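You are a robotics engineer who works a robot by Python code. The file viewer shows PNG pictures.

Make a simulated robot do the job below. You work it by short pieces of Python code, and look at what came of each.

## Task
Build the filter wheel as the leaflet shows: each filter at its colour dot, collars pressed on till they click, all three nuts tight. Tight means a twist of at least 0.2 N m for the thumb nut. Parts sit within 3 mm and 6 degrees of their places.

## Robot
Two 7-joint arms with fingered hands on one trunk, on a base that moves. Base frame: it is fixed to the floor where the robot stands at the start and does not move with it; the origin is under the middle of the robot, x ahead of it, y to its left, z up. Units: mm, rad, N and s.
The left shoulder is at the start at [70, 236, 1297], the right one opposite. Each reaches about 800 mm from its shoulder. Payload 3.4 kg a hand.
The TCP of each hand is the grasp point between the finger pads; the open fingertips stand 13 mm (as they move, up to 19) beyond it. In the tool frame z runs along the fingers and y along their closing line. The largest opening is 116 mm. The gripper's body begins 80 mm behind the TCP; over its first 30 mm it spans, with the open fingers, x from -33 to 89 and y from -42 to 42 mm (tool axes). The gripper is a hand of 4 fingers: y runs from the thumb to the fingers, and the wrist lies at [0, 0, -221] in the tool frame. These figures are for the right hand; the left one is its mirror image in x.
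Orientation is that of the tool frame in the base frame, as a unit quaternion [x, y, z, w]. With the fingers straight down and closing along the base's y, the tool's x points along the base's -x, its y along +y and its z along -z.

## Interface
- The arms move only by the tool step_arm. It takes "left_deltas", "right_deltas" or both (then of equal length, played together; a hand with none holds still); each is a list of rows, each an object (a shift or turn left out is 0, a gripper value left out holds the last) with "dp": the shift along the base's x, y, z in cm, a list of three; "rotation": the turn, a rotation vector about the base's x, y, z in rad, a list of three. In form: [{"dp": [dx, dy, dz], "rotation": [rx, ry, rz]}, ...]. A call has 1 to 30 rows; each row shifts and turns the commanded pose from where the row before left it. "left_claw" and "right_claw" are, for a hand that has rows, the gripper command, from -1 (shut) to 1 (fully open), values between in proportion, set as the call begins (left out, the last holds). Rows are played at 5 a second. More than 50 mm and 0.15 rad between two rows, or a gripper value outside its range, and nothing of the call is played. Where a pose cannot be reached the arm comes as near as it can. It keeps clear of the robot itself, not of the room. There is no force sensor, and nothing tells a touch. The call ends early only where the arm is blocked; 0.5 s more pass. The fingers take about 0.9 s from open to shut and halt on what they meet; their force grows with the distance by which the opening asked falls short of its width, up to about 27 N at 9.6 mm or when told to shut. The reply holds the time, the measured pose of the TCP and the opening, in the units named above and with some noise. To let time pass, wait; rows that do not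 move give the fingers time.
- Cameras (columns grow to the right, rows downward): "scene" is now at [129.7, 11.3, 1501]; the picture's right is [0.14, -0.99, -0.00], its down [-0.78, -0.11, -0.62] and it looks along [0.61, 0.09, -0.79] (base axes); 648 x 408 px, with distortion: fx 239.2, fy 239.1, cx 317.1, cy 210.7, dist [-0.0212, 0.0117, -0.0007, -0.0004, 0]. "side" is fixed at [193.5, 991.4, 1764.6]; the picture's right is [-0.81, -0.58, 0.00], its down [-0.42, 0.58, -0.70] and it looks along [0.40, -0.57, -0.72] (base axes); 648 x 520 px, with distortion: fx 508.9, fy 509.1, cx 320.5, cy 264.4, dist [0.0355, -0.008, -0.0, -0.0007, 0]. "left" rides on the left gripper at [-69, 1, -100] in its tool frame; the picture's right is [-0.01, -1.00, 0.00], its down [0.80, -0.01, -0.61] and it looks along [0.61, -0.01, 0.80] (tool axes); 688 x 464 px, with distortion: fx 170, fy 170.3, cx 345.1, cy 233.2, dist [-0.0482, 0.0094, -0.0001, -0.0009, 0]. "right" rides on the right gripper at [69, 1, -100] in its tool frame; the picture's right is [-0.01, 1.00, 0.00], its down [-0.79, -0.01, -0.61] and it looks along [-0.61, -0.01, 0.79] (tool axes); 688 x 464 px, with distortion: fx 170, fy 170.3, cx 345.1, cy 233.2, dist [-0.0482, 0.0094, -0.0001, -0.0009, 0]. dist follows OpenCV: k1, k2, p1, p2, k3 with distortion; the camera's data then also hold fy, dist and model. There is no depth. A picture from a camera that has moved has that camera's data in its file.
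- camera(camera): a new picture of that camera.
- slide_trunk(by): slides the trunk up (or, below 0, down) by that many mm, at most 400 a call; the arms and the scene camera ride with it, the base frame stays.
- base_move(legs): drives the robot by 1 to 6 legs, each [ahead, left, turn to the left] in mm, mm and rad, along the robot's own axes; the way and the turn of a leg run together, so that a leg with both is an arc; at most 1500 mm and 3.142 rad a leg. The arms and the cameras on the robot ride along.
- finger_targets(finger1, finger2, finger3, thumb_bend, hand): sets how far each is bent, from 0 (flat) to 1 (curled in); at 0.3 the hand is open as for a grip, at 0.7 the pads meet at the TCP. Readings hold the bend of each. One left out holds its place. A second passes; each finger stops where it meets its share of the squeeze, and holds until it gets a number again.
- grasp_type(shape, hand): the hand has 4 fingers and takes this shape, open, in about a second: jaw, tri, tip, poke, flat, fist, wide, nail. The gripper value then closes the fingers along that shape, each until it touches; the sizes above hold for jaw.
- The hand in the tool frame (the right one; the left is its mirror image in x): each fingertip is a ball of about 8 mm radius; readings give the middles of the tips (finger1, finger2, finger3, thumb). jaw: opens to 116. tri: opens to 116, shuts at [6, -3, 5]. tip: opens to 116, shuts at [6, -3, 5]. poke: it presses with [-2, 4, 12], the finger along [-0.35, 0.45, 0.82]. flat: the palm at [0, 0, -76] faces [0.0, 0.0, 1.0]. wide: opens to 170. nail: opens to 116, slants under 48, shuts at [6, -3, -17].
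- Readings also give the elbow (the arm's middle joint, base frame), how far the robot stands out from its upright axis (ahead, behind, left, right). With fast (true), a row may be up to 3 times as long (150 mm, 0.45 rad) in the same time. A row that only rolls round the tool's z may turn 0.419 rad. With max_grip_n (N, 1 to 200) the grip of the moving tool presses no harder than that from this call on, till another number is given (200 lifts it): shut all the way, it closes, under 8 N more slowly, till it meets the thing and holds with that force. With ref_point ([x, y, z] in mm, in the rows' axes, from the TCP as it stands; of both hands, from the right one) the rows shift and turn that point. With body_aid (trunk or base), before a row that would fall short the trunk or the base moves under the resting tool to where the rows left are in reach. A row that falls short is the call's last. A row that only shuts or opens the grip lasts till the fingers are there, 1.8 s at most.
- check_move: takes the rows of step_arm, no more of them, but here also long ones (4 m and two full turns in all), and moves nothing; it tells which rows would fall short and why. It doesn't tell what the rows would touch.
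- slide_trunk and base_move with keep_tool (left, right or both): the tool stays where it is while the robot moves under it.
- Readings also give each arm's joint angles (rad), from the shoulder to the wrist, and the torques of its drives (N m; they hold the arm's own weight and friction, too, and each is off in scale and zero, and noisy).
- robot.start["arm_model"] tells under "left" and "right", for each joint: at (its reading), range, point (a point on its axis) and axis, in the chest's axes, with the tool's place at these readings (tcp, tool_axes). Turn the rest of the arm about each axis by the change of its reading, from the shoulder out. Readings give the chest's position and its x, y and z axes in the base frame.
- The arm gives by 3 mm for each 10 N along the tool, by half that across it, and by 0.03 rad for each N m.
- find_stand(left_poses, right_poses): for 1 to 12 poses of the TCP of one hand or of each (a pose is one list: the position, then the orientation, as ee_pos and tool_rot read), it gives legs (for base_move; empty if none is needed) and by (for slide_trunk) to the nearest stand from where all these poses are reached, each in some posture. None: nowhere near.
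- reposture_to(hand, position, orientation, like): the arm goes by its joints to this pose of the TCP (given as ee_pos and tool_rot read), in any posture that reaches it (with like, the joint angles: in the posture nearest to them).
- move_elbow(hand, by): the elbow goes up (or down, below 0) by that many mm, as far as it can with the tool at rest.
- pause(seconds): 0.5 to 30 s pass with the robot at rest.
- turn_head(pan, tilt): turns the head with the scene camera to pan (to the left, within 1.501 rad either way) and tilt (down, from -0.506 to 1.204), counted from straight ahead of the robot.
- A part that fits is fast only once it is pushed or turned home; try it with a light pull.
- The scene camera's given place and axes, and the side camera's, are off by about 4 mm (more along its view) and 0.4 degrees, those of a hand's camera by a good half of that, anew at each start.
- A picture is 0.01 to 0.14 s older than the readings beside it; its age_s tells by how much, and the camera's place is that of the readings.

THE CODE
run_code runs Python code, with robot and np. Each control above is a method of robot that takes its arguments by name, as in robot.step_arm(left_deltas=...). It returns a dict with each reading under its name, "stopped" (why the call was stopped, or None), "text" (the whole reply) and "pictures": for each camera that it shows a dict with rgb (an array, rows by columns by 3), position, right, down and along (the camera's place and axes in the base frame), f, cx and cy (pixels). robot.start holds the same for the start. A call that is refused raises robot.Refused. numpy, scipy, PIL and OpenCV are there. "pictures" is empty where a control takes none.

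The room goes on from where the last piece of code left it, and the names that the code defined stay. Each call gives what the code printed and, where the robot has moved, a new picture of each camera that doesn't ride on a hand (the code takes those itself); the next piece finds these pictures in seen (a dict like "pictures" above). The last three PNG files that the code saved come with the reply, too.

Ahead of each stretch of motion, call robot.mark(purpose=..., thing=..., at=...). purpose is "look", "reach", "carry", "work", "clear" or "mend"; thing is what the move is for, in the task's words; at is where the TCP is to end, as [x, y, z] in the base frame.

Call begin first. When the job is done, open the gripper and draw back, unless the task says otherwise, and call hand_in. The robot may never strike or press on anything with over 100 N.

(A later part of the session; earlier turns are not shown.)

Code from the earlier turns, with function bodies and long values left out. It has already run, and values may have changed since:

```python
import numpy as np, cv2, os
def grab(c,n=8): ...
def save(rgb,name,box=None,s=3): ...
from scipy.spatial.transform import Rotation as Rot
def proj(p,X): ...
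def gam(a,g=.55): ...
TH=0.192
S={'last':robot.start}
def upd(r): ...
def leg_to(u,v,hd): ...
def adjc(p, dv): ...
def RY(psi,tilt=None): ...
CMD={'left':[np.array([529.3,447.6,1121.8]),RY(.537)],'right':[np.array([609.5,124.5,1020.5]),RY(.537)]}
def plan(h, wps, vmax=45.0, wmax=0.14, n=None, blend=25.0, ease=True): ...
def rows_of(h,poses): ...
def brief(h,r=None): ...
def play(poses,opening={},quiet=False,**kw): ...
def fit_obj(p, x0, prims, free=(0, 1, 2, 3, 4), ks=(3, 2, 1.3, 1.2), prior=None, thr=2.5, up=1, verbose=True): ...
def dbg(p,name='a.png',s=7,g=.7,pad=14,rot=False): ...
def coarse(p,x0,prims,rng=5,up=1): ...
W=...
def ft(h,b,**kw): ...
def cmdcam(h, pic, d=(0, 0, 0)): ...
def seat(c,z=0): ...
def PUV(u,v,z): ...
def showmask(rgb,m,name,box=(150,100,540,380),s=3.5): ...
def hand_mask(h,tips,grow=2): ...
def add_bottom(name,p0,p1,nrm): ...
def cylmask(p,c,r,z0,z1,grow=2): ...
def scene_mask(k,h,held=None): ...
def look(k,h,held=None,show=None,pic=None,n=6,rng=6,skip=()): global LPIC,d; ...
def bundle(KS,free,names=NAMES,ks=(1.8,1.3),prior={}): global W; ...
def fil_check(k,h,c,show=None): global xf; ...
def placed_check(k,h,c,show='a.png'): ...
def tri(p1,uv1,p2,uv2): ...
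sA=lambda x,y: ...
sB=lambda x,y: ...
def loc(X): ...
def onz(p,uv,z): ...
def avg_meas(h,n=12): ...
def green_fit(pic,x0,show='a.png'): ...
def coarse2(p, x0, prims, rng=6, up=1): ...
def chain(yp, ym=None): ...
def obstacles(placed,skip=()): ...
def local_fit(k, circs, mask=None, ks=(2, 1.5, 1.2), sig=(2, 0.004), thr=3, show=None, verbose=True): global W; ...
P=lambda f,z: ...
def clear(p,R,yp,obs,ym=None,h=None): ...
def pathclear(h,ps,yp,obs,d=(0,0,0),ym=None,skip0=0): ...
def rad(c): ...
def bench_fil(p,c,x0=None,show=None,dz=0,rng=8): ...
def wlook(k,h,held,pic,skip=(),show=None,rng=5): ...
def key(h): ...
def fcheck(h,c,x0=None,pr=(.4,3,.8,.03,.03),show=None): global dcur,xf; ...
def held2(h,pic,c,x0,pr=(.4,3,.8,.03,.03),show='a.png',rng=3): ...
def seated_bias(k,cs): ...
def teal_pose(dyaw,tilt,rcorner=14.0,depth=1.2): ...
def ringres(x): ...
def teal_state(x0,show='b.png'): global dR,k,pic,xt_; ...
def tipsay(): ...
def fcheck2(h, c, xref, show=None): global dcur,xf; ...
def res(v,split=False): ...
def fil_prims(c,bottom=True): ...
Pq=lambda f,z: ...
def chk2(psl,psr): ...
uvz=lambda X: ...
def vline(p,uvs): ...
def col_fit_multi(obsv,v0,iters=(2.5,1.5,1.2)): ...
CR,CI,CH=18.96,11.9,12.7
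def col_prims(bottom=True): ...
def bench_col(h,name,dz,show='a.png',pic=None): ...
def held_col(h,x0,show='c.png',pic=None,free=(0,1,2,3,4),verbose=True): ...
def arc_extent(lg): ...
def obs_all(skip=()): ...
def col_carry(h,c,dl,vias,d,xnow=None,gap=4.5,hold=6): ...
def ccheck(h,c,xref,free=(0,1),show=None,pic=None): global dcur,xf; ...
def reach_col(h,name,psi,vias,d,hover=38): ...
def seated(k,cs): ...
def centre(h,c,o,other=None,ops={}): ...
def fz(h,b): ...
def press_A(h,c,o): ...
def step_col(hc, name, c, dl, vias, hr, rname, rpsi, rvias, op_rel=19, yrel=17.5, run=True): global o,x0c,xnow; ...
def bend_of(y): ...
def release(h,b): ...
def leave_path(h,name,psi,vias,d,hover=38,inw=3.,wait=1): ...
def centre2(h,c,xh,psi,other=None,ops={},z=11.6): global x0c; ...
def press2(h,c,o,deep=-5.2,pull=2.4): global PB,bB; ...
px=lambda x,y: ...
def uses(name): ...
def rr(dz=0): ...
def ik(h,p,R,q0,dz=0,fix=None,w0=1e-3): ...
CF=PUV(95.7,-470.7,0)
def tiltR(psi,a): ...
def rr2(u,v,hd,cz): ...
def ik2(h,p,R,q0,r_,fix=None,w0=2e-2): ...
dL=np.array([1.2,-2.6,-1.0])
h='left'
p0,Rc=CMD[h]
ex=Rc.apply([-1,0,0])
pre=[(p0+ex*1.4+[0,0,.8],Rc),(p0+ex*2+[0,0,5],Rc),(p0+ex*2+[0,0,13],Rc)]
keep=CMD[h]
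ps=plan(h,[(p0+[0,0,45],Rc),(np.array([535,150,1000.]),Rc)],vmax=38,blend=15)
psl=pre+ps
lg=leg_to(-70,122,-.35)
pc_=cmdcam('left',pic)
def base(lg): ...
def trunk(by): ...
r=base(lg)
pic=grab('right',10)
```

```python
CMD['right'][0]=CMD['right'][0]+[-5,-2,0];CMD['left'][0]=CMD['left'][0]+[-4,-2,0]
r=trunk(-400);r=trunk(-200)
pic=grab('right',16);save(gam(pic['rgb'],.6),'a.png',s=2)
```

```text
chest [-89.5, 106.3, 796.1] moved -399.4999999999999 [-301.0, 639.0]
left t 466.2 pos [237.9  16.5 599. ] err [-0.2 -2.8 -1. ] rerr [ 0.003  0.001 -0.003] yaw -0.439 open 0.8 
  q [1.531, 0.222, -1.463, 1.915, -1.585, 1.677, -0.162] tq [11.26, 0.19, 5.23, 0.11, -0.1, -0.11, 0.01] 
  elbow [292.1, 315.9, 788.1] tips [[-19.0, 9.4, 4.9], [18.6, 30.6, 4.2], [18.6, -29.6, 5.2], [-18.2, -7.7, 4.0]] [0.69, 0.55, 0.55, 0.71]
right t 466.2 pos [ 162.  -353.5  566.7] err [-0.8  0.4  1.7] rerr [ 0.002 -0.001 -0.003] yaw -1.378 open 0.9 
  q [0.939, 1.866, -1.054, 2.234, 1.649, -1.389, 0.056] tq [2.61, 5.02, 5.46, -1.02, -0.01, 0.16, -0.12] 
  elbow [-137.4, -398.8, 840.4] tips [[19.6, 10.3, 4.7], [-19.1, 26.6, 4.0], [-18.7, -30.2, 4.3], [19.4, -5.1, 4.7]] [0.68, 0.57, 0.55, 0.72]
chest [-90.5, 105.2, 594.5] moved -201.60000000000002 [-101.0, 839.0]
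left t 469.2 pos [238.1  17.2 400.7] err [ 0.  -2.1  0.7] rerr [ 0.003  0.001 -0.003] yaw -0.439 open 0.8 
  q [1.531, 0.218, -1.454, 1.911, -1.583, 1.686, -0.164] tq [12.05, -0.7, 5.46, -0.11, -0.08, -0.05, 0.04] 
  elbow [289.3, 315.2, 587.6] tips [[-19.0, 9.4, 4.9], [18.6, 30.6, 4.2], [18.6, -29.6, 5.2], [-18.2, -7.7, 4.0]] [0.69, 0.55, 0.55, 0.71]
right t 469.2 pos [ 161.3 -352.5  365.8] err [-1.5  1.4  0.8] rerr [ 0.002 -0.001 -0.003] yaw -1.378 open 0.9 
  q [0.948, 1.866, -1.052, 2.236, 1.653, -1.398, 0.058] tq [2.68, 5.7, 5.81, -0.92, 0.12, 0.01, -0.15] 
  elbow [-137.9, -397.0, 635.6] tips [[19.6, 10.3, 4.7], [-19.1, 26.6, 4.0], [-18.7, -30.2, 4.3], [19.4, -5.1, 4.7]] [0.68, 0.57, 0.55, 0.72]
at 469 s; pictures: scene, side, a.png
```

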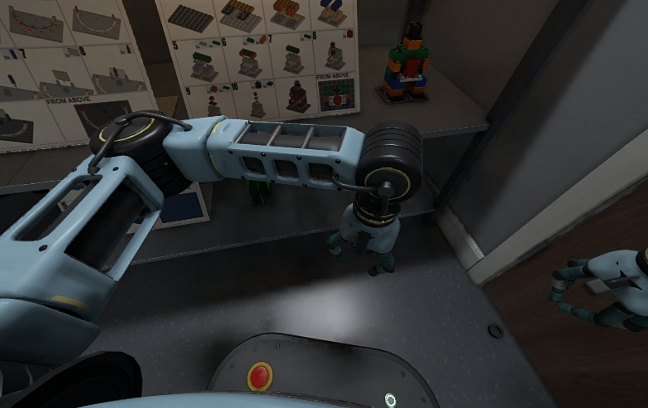

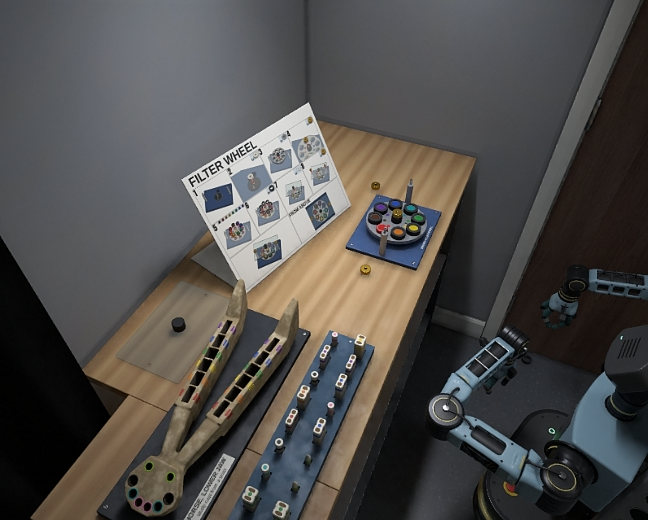

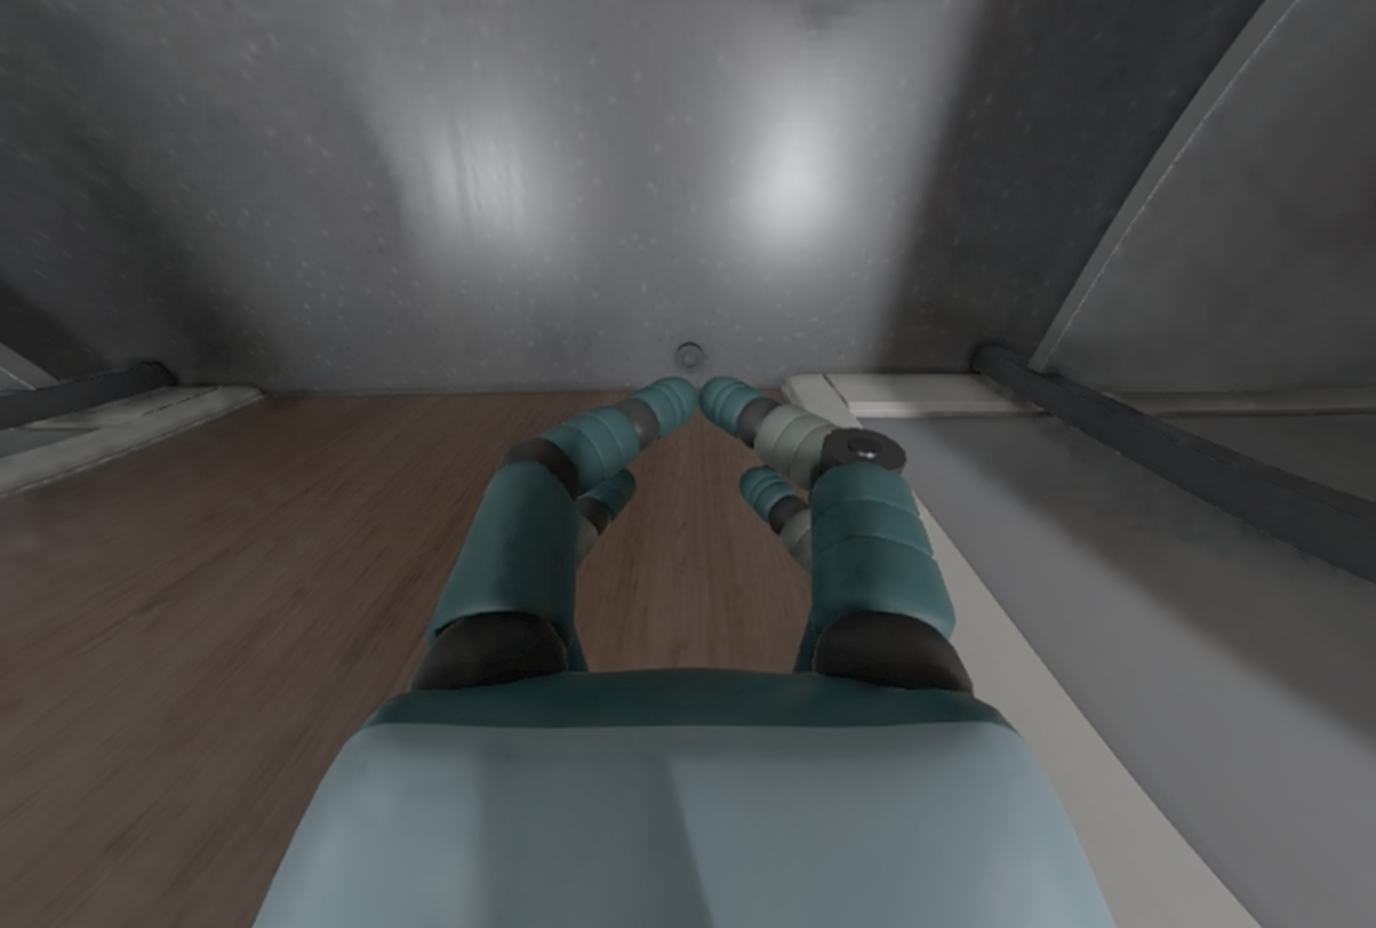

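```python
pic=grab('right',40);pc_=cmdcam('right',pic)
def stretch(a,box):
    b=a[box[1]:box[3],box[0]:box[2]];lo,hi=np.percentile(b,.2),np.percentile(b,99.5);return (b-lo)/(hi-lo)*255
save(stretch(pic['rgb'],(325,160,365,200)),'a.png',s=20)
Xc=onz(pc_,(344.5,177.3),12.7);print('collar',uvz(Xc),Xc)
for uv in((300,195),(250,195.5),(380,194.5),(395,192)): print(uv,uvz(onz(pc_,uv,0)))
psn=grab('scene',40);save(stretch(psn['rgb'],(475,311,515,351)),'b.png',s=20)
PCn=adjc(psn,np.array([W[f'm_scene{j}'] for j in range(6)]));print('scene',uvz(onz(PCn,(495.5,331),12.7)))
```

```text
collar [  91.  -466.6   12.7] [ 178.37897544 -440.64848272   12.7       ]
(300, 195) [ -41.  -522.8    0. ]
(250, 195.5) [-191.7 -522.2    0. ]
(380, 194.5) [ 195.4 -522.7    0. ]
(395, 192) [ 238.6 -514.9    0. ]
scene [  92.8 -468.5   12.7]
at 469 s; pictures: a.png, b.png
```

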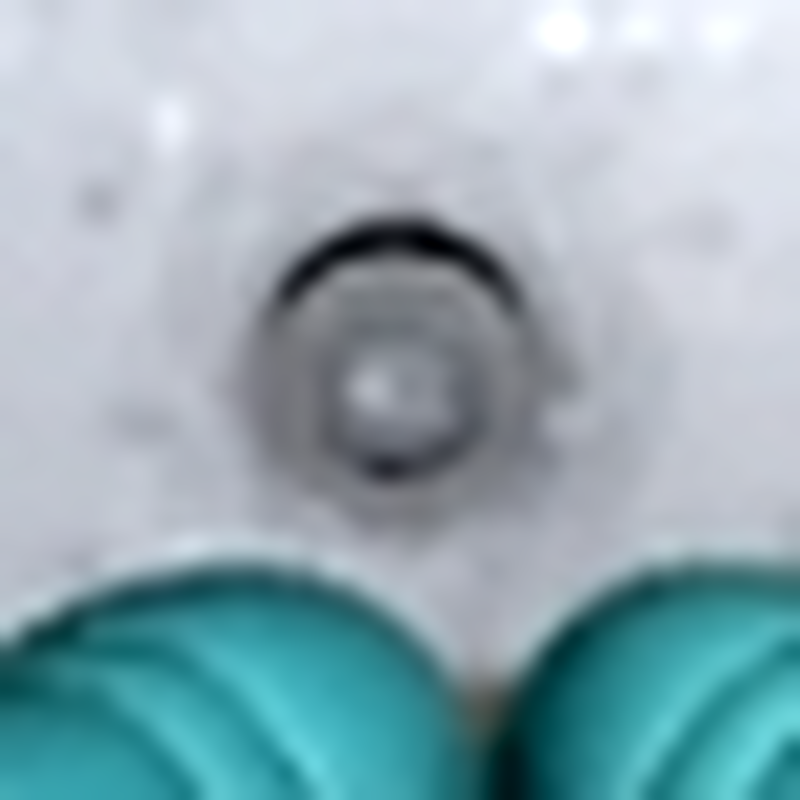

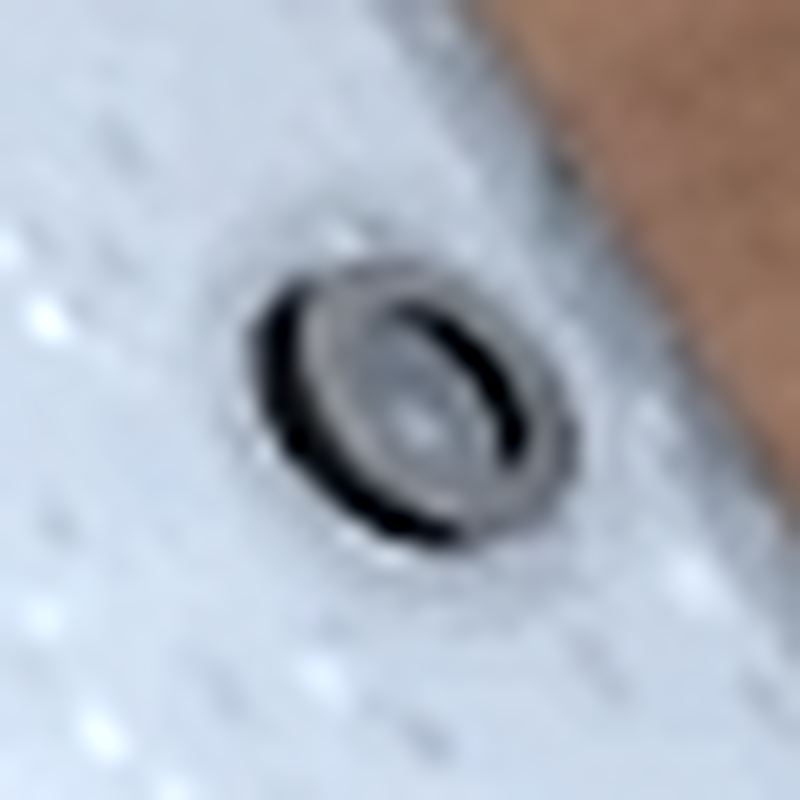

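```python
h='right';p0,Rc=CMD[h];Rf=tiltR(TH-np.pi/2,-.03);CF=PUV(91.3,-467,0)
hov=CF+PUV(0,5.3+12,55)
psr=plan(h,[(PUV(92,-425,170),Rf),(hov,Rf)],vmax=42,blend=20)
q_=np.array(S['last']['right_joint angles'])
for p_,R_ in psr:
    q_,e,pts=ik2('right',p_,R_,q_,S['last']);print(q_.round(2),round(e,3),'elbow',uvz(pts[3]),'wrist',uvz(pts[5]))
print(robot.check_move(right_deltas=rows_of(h,psr+[(CF+PUV(0,5.3,13),Rf)]))['text'])
```

```text
[ 0.92  1.83 -1.08  2.2   1.61 -1.36  0.05] 0.0 elbow [-206.1 -369.5  631.4] wrist [  92.3 -381.8  569.9]
[ 0.87  1.79 -1.15  2.15  1.53 -1.27  0.05] 0.0 elbow [-198.2 -374.   624.6] wrist [  92.2 -389.3  533.3]
[ 0.82  1.74 -1.21  2.09  1.46 -1.18  0.04] 0.0 elbow [-188.4 -379.2  614.5] wrist [  92.2 -396.8  496.7]
[ 0.77  1.68 -1.26  2.01  1.4  -1.1   0.04] 0.0 elbow [-177.3 -384.   601.4] wrist [  92.1 -404.3  460. ]
[ 0.73  1.61 -1.3   1.92  1.35 -1.03  0.03] 0.0 elbow [-165.1 -387.9  585.4] wrist [  92.  -411.8  423.4]
[ 0.69  1.53 -1.34  1.81  1.32 -0.95  0.02] 0.0 elbow [-152.  -390.1  567.1] wrist [  92.  -419.2  386.7]
[ 0.66  1.44 -1.37  1.68  1.3  -0.89 -0.01] 0.0 elbow [-138.2 -390.2  546.6] wrist [  91.7 -427.2  349.9]
[ 0.62  1.34 -1.39  1.53  1.31 -0.82 -0.06] 0.0 elbow [-123.5 -387.6  523.9] wrist [  91.5 -435.1  313.1]
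[ 0.6   1.27 -1.4   1.42  1.33 -0.78 -0.11] 0.0 elbow [-112.4 -383.7  506.8] wrist [  91.4 -440.6  287.3]
[ 0.59  1.23 -1.41  1.36  1.34 -0.76 -0.13] 0.0 elbow [-107.5 -381.4  499.1] wrist [  91.3 -443.   276.3]
every row is in reach
right fingertips at the last pose, as now bent (base frame): [[184.0, -414.0, 8.0], [206.0, -448.0, 10.0], [151.0, -459.0, 9.0], [168.0, -417.0, 9.0]]
at 469 s; pictures: scene, side
```

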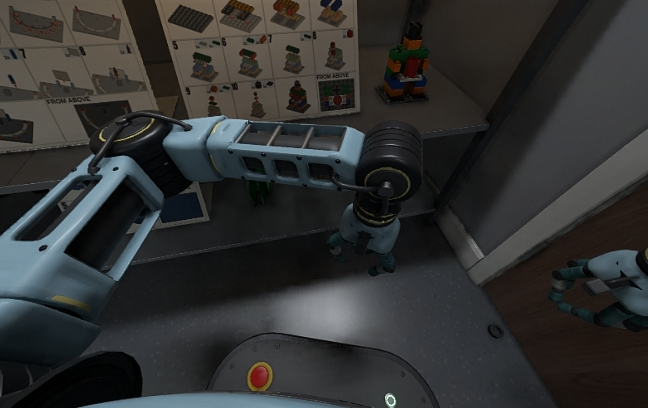

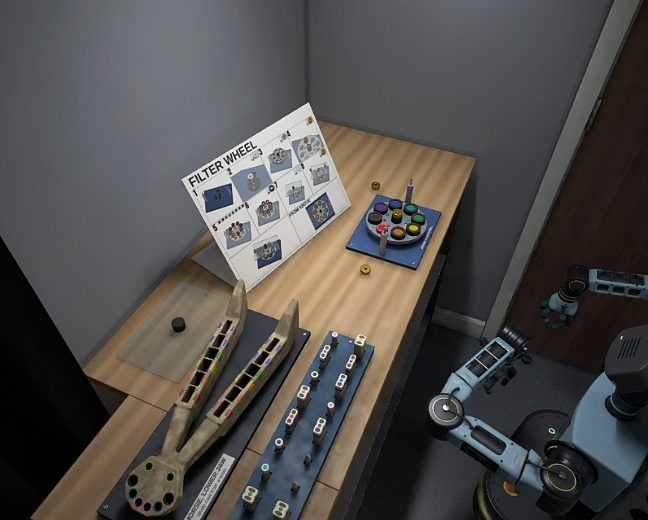

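```python
robot.mark(purpose='mend',thing='collar on the floor',at=hov.tolist())
r=play({h:psr},{h:40},max_grip_n=30);print(uvz(np.array(r['right_elbow'])),r['stands out'],r['chest position'])
pic=grab(h,20);pc_=cmdcam(h,pic);save(gam(pic['rgb'],.6),'a.png',s=2)
x0=[*(CF+[0,0,CH]),0,0];xfl=fit_obj(pc_,coarse(pc_,x0,col_prims(),8),col_prims(),free=(0,1,2),ks=(2,1.5,1.2),thr=1.5,prior=(5,5,5,.1,.1));dbg(pc_,'b.png',s=14,g=.6);print(uvz(xfl[:3]))
```

```text
right t 472.4 pos [ 174.3 -423.    55.1] err [-1.1  1.   0.1] rerr [ 0.003 -0.001 -0.001] yaw -1.379 open 39.4 
  q [0.604, 1.248, -1.435, 1.381, 1.342, -0.74, -0.126] tq [5.79, 7.71, 4.34, -0.28, 0.12, -0.02, -0.18] 
  elbow [-29.7, -394.4, 504.0] tips [[18.5, 27.9, 4.6], [-18.4, 28.7, 4.8], [-19.1, -27.6, 5.4], [18.7, -28.6, 5.3]] [0.56, 0.56, 0.56, 0.56]
[-104.4 -381.5  504. ] [433.0, 263.0, 322.0, 548.0] [-88.9, 105.1, 595.8]
fit [ 179.732 -443.683   14.909    0.       0.   ] sd [0.041 0.125 0.2  ] n [91, 50, 31] med px 0.084
[  91.8 -469.8   14.9]
at 472 s; pictures: scene, side, a.png, b.png
```

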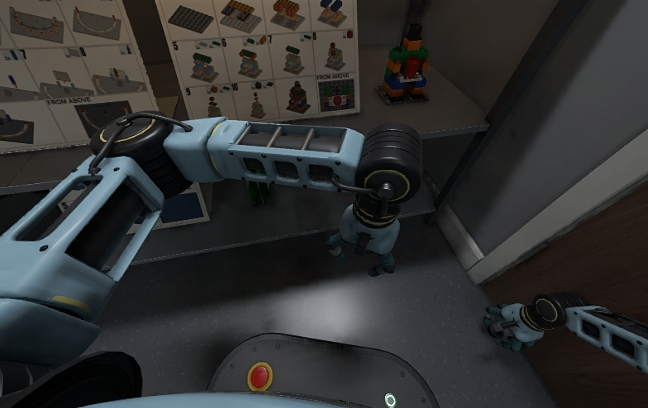

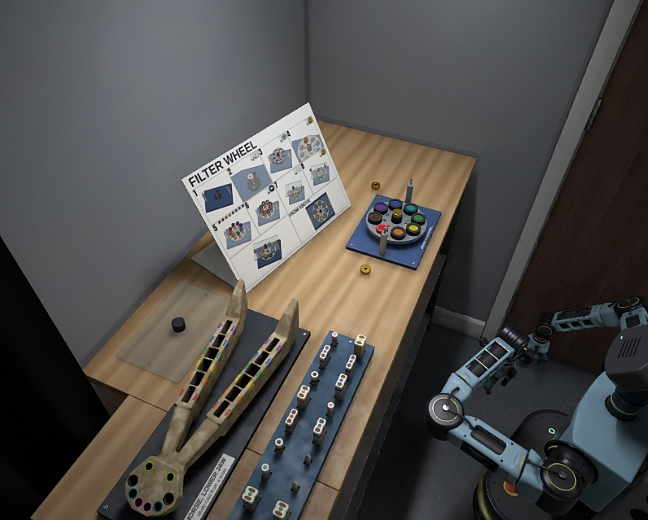

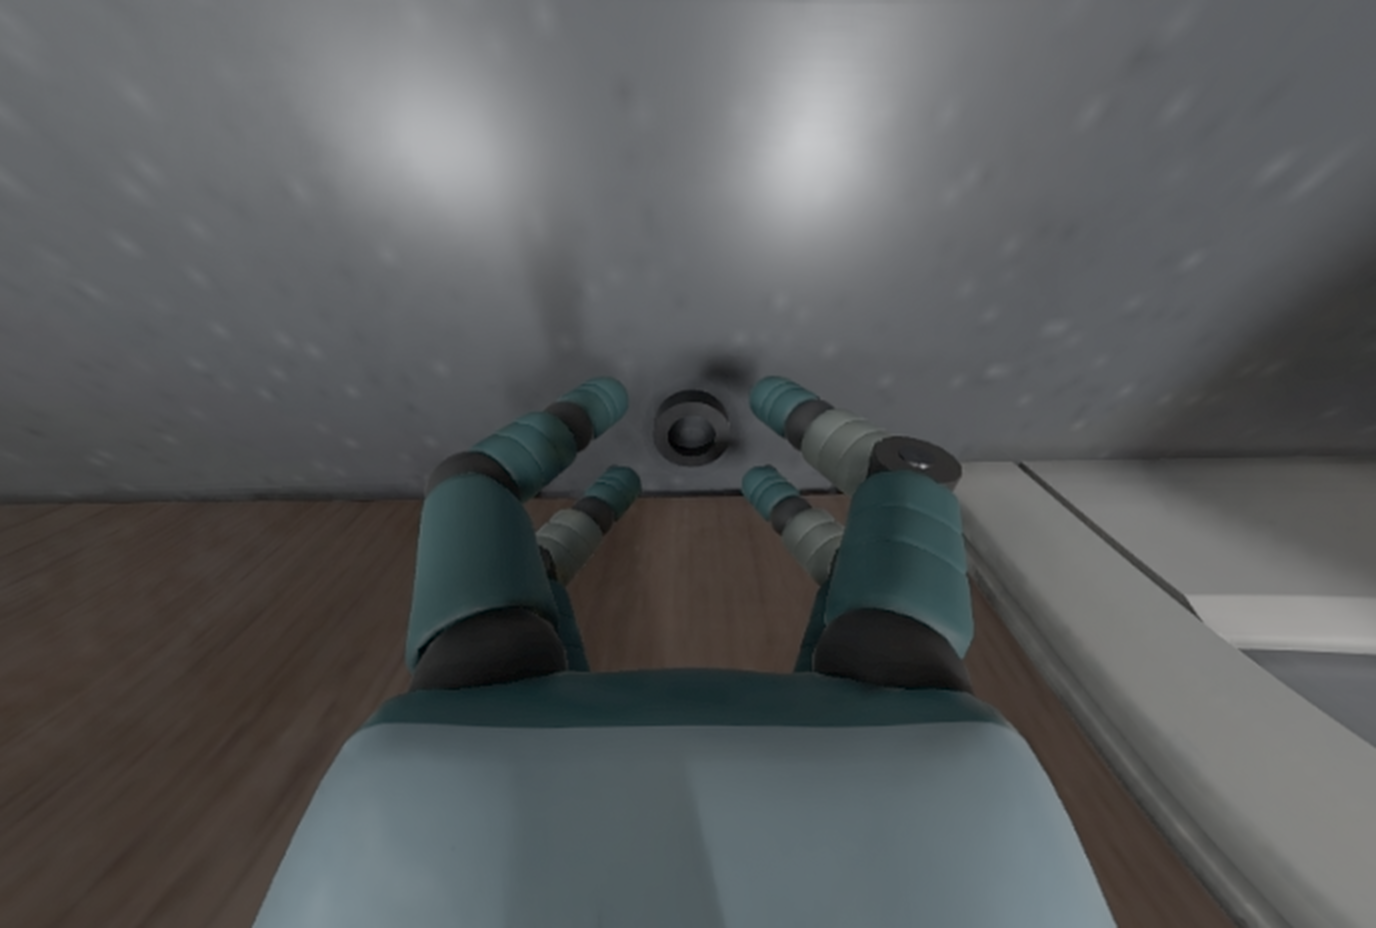

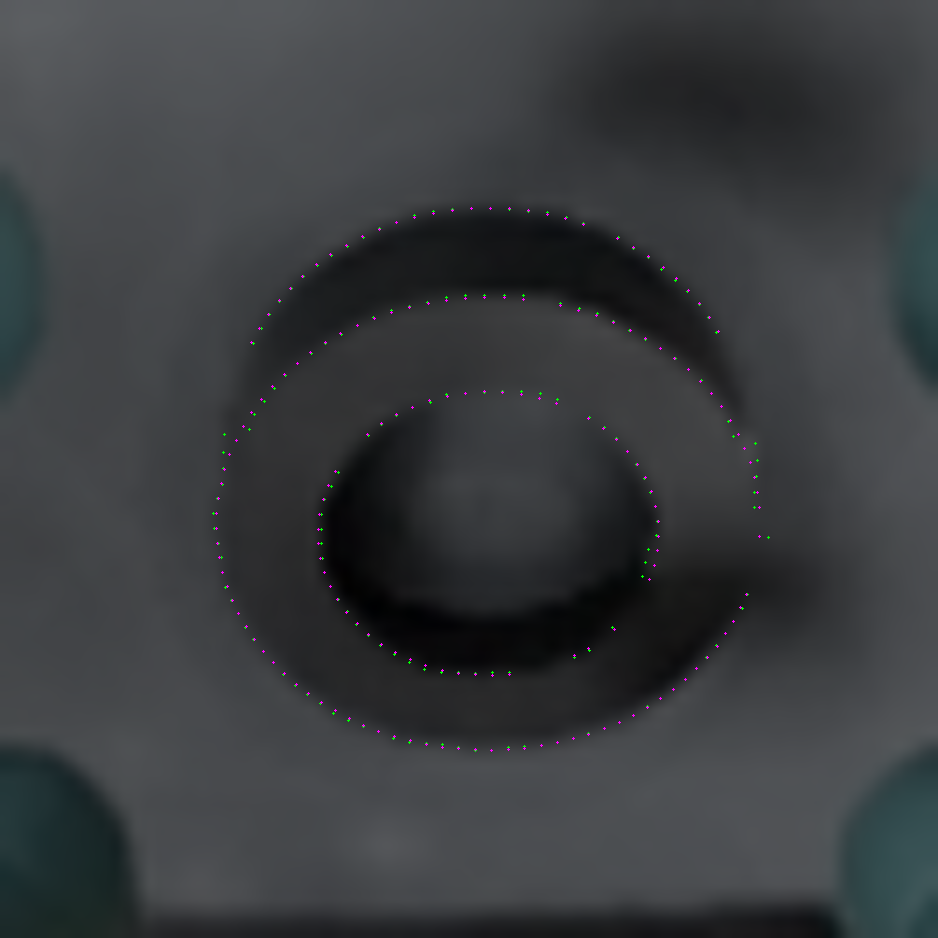

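```python
for uv,z in(((345,246),1.),((345,248.5),7.)): print('door',uvz(onz(pc_,uv,z)))
print(uvz(onz(pc_,proj(pc_,xfl[:3]),12.7)))
ft(h,None,finger1=bend_of(16.5),thumb_bend=.65)
Xt=xfl[:3].copy();gr=Xt+Rf.apply([5.8,0,0])+[0,0,2.2]
psr=plan(h,[(gr+[0,0,20],Rf),(gr,Rf)],vmax=9,blend=5)
b0=np.array(S['last']['right_joint torques'])
robot.mark(purpose='mend',thing='collar on the floor',at=gr.tolist())
r=play({h:psr},max_grip_n=8);print(fz(h,b0).round(1))
xnow=held_col(h,np.array([-7.5,1,2.5,0,.03]),free=(0,1,2),show='b.png')
```

```text
door [  90.9 -520.7    1. ]
door [  90.9 -519.1    7. ]
[  91.8 -471.3   12.7]
right t 473.3 pos [ 174.4 -423.2   55.1] err [-1.   0.8  0.1] rerr [ 0.003 -0.001 -0.001] yaw -1.379 open 18.5 
  q [0.604, 1.248, -1.435, 1.381, 1.342, -0.74, -0.126] tq [5.39, 8.27, 4.25, -0.37, 0.04, 0.03, -0.13] 
  elbow [-29.7, -394.4, 504.0] tips [[18.9, 18.9, 5.6], [-18.4, 28.7, 4.8], [-19.1, -27.6, 5.4], [19.0, -15.4, 4.9]] [0.63, 0.56, 0.56, 0.65]
right t 475.2 pos [ 177.4 -436.6   16.2] err [-1.2  1.4 -0.7] rerr [ 0.005 -0.002 -0.001] yaw -1.379 open 18.5 
  q [0.564, 1.112, -1.421, 1.143, 1.431, -0.688, -0.274] tq [5.36, 7.79, 3.58, -0.81, 0.09, 0.14, -0.17] 
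  elbow [-10.9, -377.8, 473.3] tips [[18.7, 17.4, 4.9], [-18.4, 28.7, 4.8], [-19.1, -27.6, 5.4], [19.0, -15.4, 4.9]] [0.63, 0.56, 0.56, 0.65]
[ 0.3 -0.4 -2.3]
fit [-7.895  1.979  2.696  0.     0.03 ] sd [0.089 0.03  0.125] n [94, 45, 17] med px 0.092
at 475 s; pictures: scene, side, b.png
```

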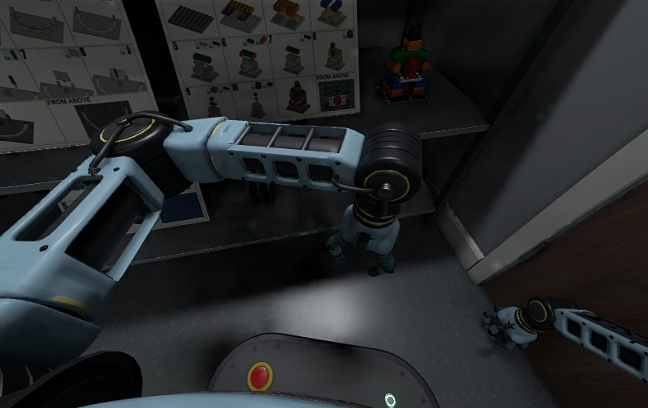

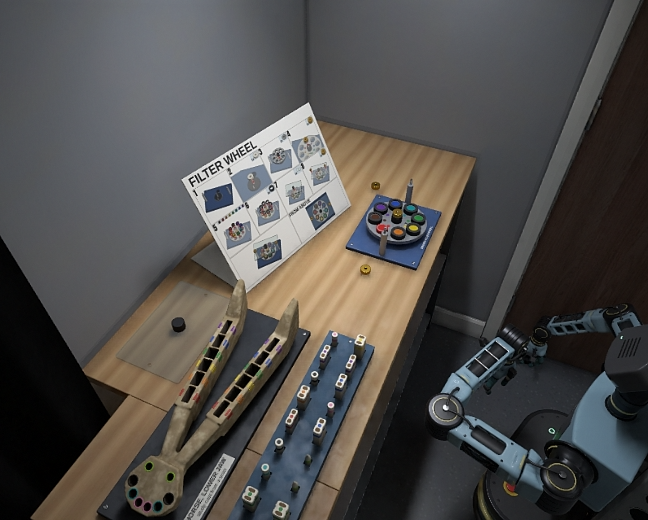

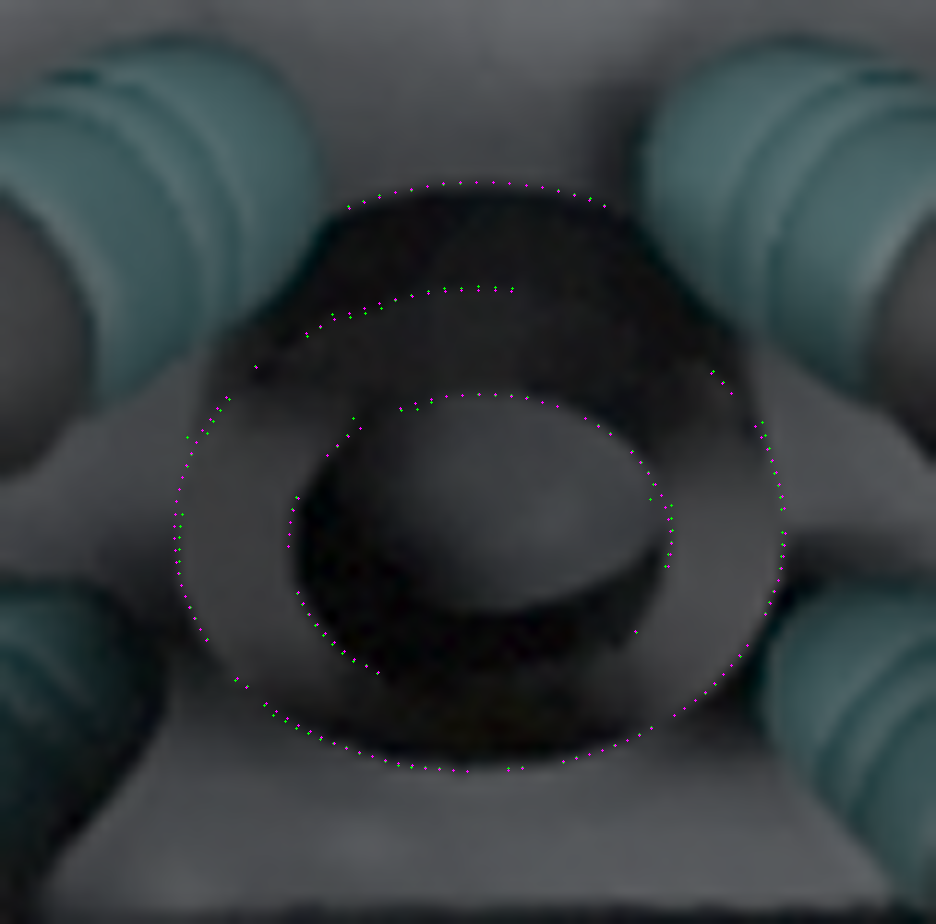

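```python
p0,Rc=CMD[h];Rg=tiltR(TH-np.pi/2,-.018);g=p0+Rc.apply(xnow[:3]-np.array([-7.1,1.2,1.3]))
play({h:[(g,Rg)]},quiet=True);print(fz(h,b0).round(1))
r=ft(h,None,finger1=.70,thumb_bend=.71,finger2=bend_of(19),finger3=bend_of(19));print(fz(h,b0).round(1))
xg=held_col(h,np.array([-7,1,1.3,0,.018]),free=(0,1,2),show='b.png');xg5=held_col(h,xg,show=None)
```

```text
[-0.2  0.  -0.3]
right t 477.2 pos [ 178.9 -437.9   15.6] err [-0.7  0.8  0. ] rerr [ 0.003 -0.005 -0.002] yaw -1.381 open 1.9 
  q [0.562, 1.103, -1.414, 1.124, 1.456, -0.693, -0.304] tq [5.81, 8.71, 3.79, -0.29, 0.03, 0.08, -0.11] 
  elbow [-11.8, -378.1, 472.2] tips [[19.2, 9.8, 4.8], [-19.3, 23.0, 5.1], [-19.2, -19.9, 4.6], [18.2, -6.7, 3.7]] [0.68, 0.6, 0.61, 0.73]
[ 0.2 -0.1  0.3]
fit [-8.42   2.202  2.342  0.     0.018] sd [0.195 0.043 0.232] n [59, 52] med px 0.199
fit [-7.721  2.232  1.119  0.008  0.053] sd [0.186 0.039 0.256 0.007 0.005] n [55, 51] med px 0.106
at 477 s; pictures: scene, side, b.png
```

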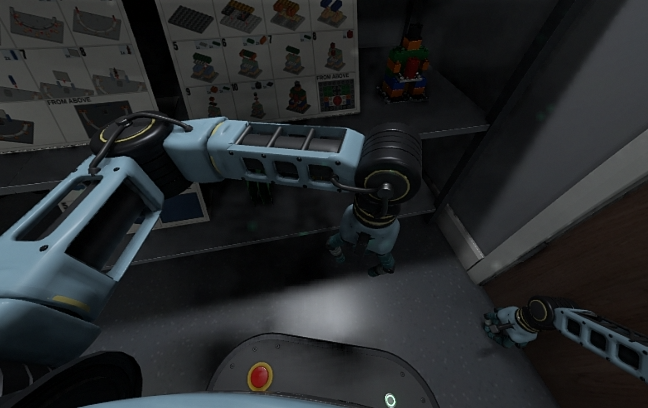

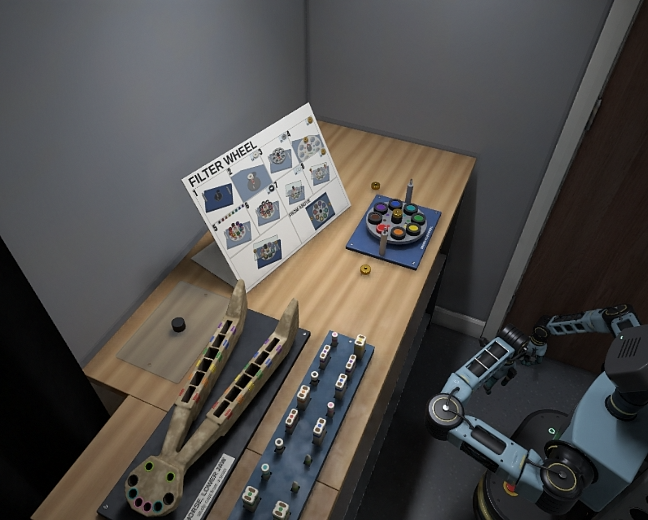

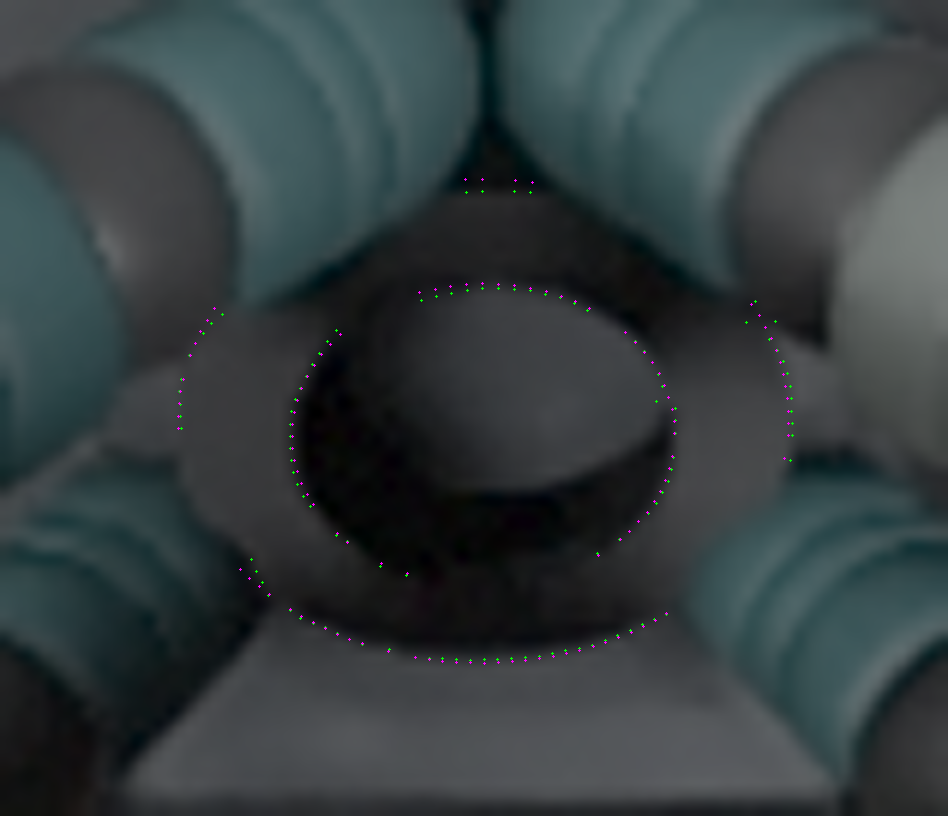

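```python
p0,Rc=CMD[h]
r=play({h:[(p0+[0,0,3],Rc),(p0+PUV(0,1,9),Rc),(p0+PUV(0,4,18),Rc),(p0+PUV(0,8,26),Rc)]})
xg5=held_col(h,xg5,show='b.png')
S4=(215,190,-.3)
def rel(st,ahead,left,z): a=TH+st[2];return PUV(st[0],st[1],z)+np.array([ahead*np.cos(a)-left*np.sin(a),ahead*np.sin(a)+left*np.cos(a),0])
def torel(st,X): a=TH+st[2];d_=X-PUV(st[0],st[1],0);return np.array([d_[0]*np.cos(a)+d_[1]*np.sin(a),-d_[0]*np.sin(a)+d_[1]*np.cos(a),X[2]])
SF=(-68.5,122.9,-.346)
pr=torel(S4,seat('red')+[0,0,110]);print(pr)
tgF=rel(SF,pr[0]-15,pr[1],pr[2]-600);psiF=rad('red')+(SF[2]-S4[2])
p0,Rc=CMD[h]
psr=plan(h,[(p0+PUV(5,50,130),RY(-1.2)),(rel(SF,400,-380,340),RY(-.3)),(rel(SF,435,-220,390),RY(.6)),(tgF,RY(psiF))],vmax=42,blend=25)
pl0,Rl=CMD['left'];psl=plan('left',[(rel(SF,320,270,430),RY(-.2))],vmax=30)
print(len(psr),len(psl))
q_=np.array(S['last']['right_joint angles'])
for p_,R_ in psr[::2]+[psr[-1]]:
    q_,e,pts=ik2('right',p_,R_,q_,S['last']);print(q_.round(2),round(e,3),'elbow',uvz(pts[3]),'wrist',uvz(pts[5]))
q_=np.array(S['last']['left_joint angles'])
for p_,R_ in psl[::3]+[psl[-1]]:
    q_,e,pts=ik2('left',p_,R_,q_,S['last']);print('L',q_.round(2),round(e,3),'elbow',uvz(pts[3]),'wrist',uvz(pts[5]))
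print(chk2(psl,psr))
```

```text
right t 478.5 pos [ 176.2 -430.5   41.8] err [-1.8  0.3  0.2] rerr [ 0.001 -0.004 -0.002] yaw -1.381 open 1.4 
  q [0.579, 1.197, -1.412, 1.283, 1.395, -0.726, -0.206] tq [6.11, 8.75, 4.28, -0.21, 0.13, -0.03, -0.16] 
  elbow [-24.9, -388.4, 493.9] tips [[18.8, 9.0, 5.6], [-19.3, 23.0, 5.1], [-19.2, -19.9, 4.6], [18.2, -6.7, 3.7]] [0.69, 0.6, 0.61, 0.73]
fit [-7.744  2.223  1.293  0.007  0.062] sd [0.182 0.037 0.249 0.007 0.007] n [45, 52, 3] med px 0.125
[ 459.77600114  -66.43966155 1000.35000478]
23 12
[ 0.6   1.24 -1.41  1.36  1.37 -0.77 -0.18] 0.0 elbow [-106.1 -382.4  502. ] wrist [  93.2 -446.7  280.4]
[ 0.66  1.45 -1.36  1.72  1.32 -0.91 -0.13] 0.0 elbow [-138.3 -390.8  550.7] wrist [  96.1 -419.2  357.9]
[ 0.74  1.54 -1.29  1.91  1.35 -1.06 -0.26] 0.0 elbow [-152.  -390.7  574.7] wrist [ 111.3 -400.7  421.4]
[ 0.83  1.54 -1.21  1.97  1.4  -1.23 -0.5 ] 0.0 elbow [-149.4 -391.7  579.4] wrist [ 136.3 -389.4  473.2]
[ 0.92  1.5  -1.13  2.    1.45 -1.41 -0.74] 0.0 elbow [-138.4 -393.9  578. ] wrist [ 161.4 -378.1  525.1]
[ 1.02  1.41 -1.07  2.    1.47 -1.56 -0.94] 0.0 elbow [-115.3 -396.9  570.7] wrist [ 186.9 -357.4  566. ]
[ 1.08  1.27 -1.07  2.02  1.46 -1.66 -1.07] 0.0 elbow [ -78.9 -396.8  557.4] wrist [ 213.8 -314.8  581.4]
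[ 1.15  1.11 -1.09  2.01  1.45 -1.74 -1.22] 0.0 elbow [ -36.  -390.8  548.1] wrist [ 240.6 -272.1  596.8]
[ 1.22  0.93 -1.12  1.97  1.44 -1.81 -1.37] 0.0 elbow [   9.8 -377.1  544. ] wrist [ 267.1 -228.   610.9]
[ 1.27  0.75 -1.16  1.91  1.42 -1.83 -1.52] 0.0 elbow [  56.7 -353.3  541.4] wrist [ 291.3 -173.5  615.7]
[ 1.32  0.55 -1.21  1.81  1.41 -1.84 -1.7 ] 0.0 elbow [ 100.1 -320.2  543.6] wrist [ 315.3 -118.1  619.7]
[ 1.34  0.45 -1.23  1.74  1.4  -1.84 -1.8 ] 0.0 elbow [ 119.6 -300.4  546.5] wrist [327.4 -90.4 621.8]
[ 1.34  0.45 -1.23  1.74  1.4  -1.84 -1.8 ] 0.0 elbow [ 119.6 -300.4  546.5] wrist [327.4 -90.4 621.8]
L [ 1.53  0.28 -1.45  1.96 -1.58  1.68 -0.16] 0.0 elbow [346.4 270.8 587.8] wrist [239.  -12.3 622.8]
L [ 1.52  0.61 -1.4   2.2  -1.53  1.71 -0.18] 0.0 elbow [347.3 362.1 588.6] wrist [264.5  71.8 631.4]
L [ 1.51  0.97 -1.34  2.37 -1.47  1.72 -0.31] 0.0 elbow [314.1 456.2 592.4] wrist [290. 156. 640.]
L [ 1.51  1.35 -1.3   2.42 -1.42  1.72 -0.55] 0.0 elbow [247.9 533.4 599.5] wrist [315.5 240.3 648.6]
L [ 1.52  1.46 -1.29  2.42 -1.41  1.72 -0.64] 0.0 elbow [222.6 551.5 601.5] wrist [324.  268.3 651.5]
every row is in reach
left fingertips at the last pose, as now bent (base frame): [[288.0, 328.0, 424.0], [255.0, 356.0, 425.0], [243.0, 298.0, 424.0], [284.0, 313.0, 425.0]]
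right fingertips at the last pose, as now bent (base frame): [[323.0, -42.0, 395.0], [320.0, -1.0, 396.0], [361.0, -13.0, 395.0], [339.0, -45.0, 397.0]]
True
at 479 s; pictures: scene, side, b.png
```

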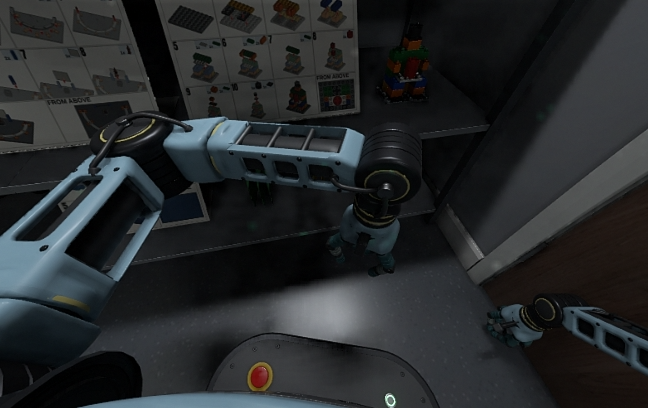

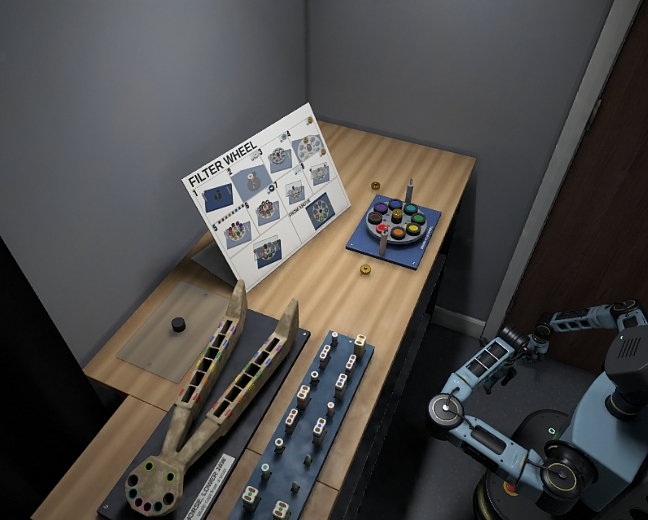

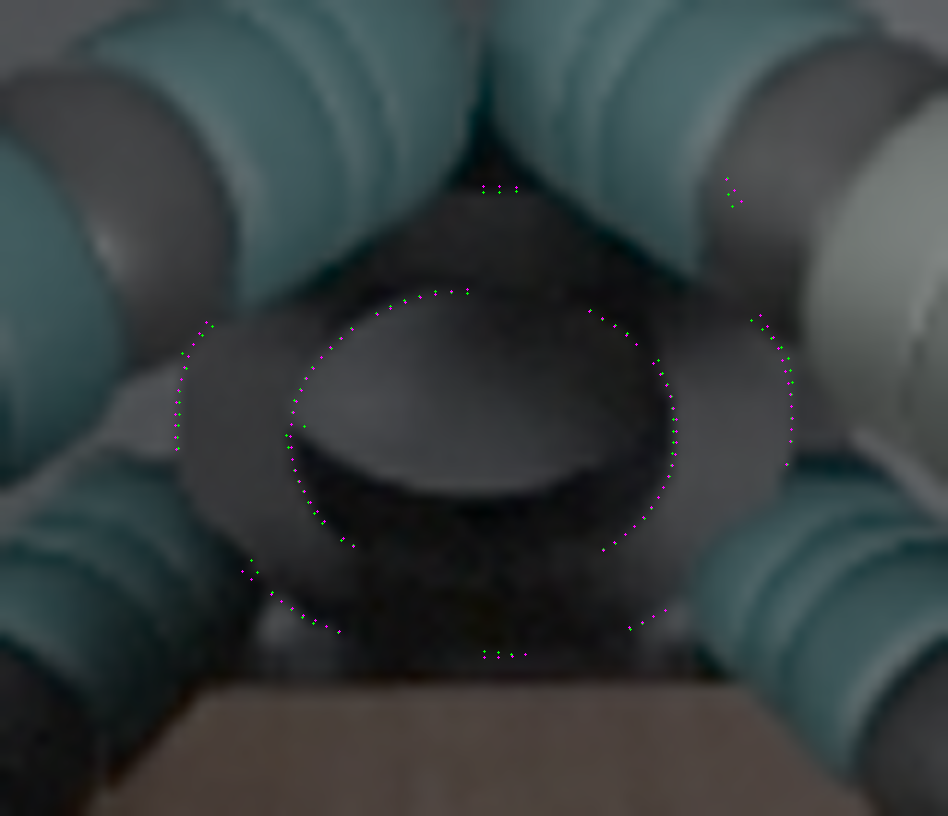

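```python
robot.mark(purpose='mend',thing='collar',at=tgF.tolist())
r=play({'right':psr,'left':psl});print(r['stands out'],uvz(np.array(r['left_elbow'])),uvz(np.array(r['right_elbow'])))
xg5=held_col(h,xg5,show='b.png')
```

```text
right t 484.4 pos [337.4 -26.4 400.5] err [-1.2 -0.1  0.1] rerr [ 0.006 -0.001  0.001] yaw 1.307 open 0.9 
  q [1.405, 0.483, -1.304, 1.772, 1.463, -1.78, -1.778] tq [10.58, 0.21, 6.31, 0.46, 0.04, 0.08, -0.11] 
  elbow [175.7, -281.3, 562.5] tips [[18.8, 9.0, 5.6], [-19.3, 23.0, 5.1], [-19.2, -19.9, 4.6], [18.2, -6.7, 3.7]] [0.69, 0.6, 0.62, 0.73]
left t 484.4 pos [268.  322.7 428.8] err [ 1.1 -2.6 -1.2] rerr [ 0.006  0.003 -0.006] yaw -0.206 open 0.8 
  q [1.461, 1.442, -1.236, 2.426, -1.41, 1.735, -0.625] tq [6.32, 0.18, 4.03, -0.9, -0.09, -0.07, 0.04] 
  elbow [118.2, 581.9, 600.0] tips [[-19.0, 9.4, 4.9], [18.6, 30.6, 4.2], [18.6, -29.6, 5.2], [-18.2, -7.7, 4.0]] [0.69, 0.55, 0.55, 0.71]
[503.0, 263.0, 570.0, 404.0] [227.1 548.7 600. ] [ 118.8 -309.7  562.5]
fit [-7.81   2.744  1.668  0.04   0.06 ] sd [0.225 0.04  0.31  0.007 0.006] n [38, 69] med px 0.094
at 484 s; pictures: scene, side, b.png
```

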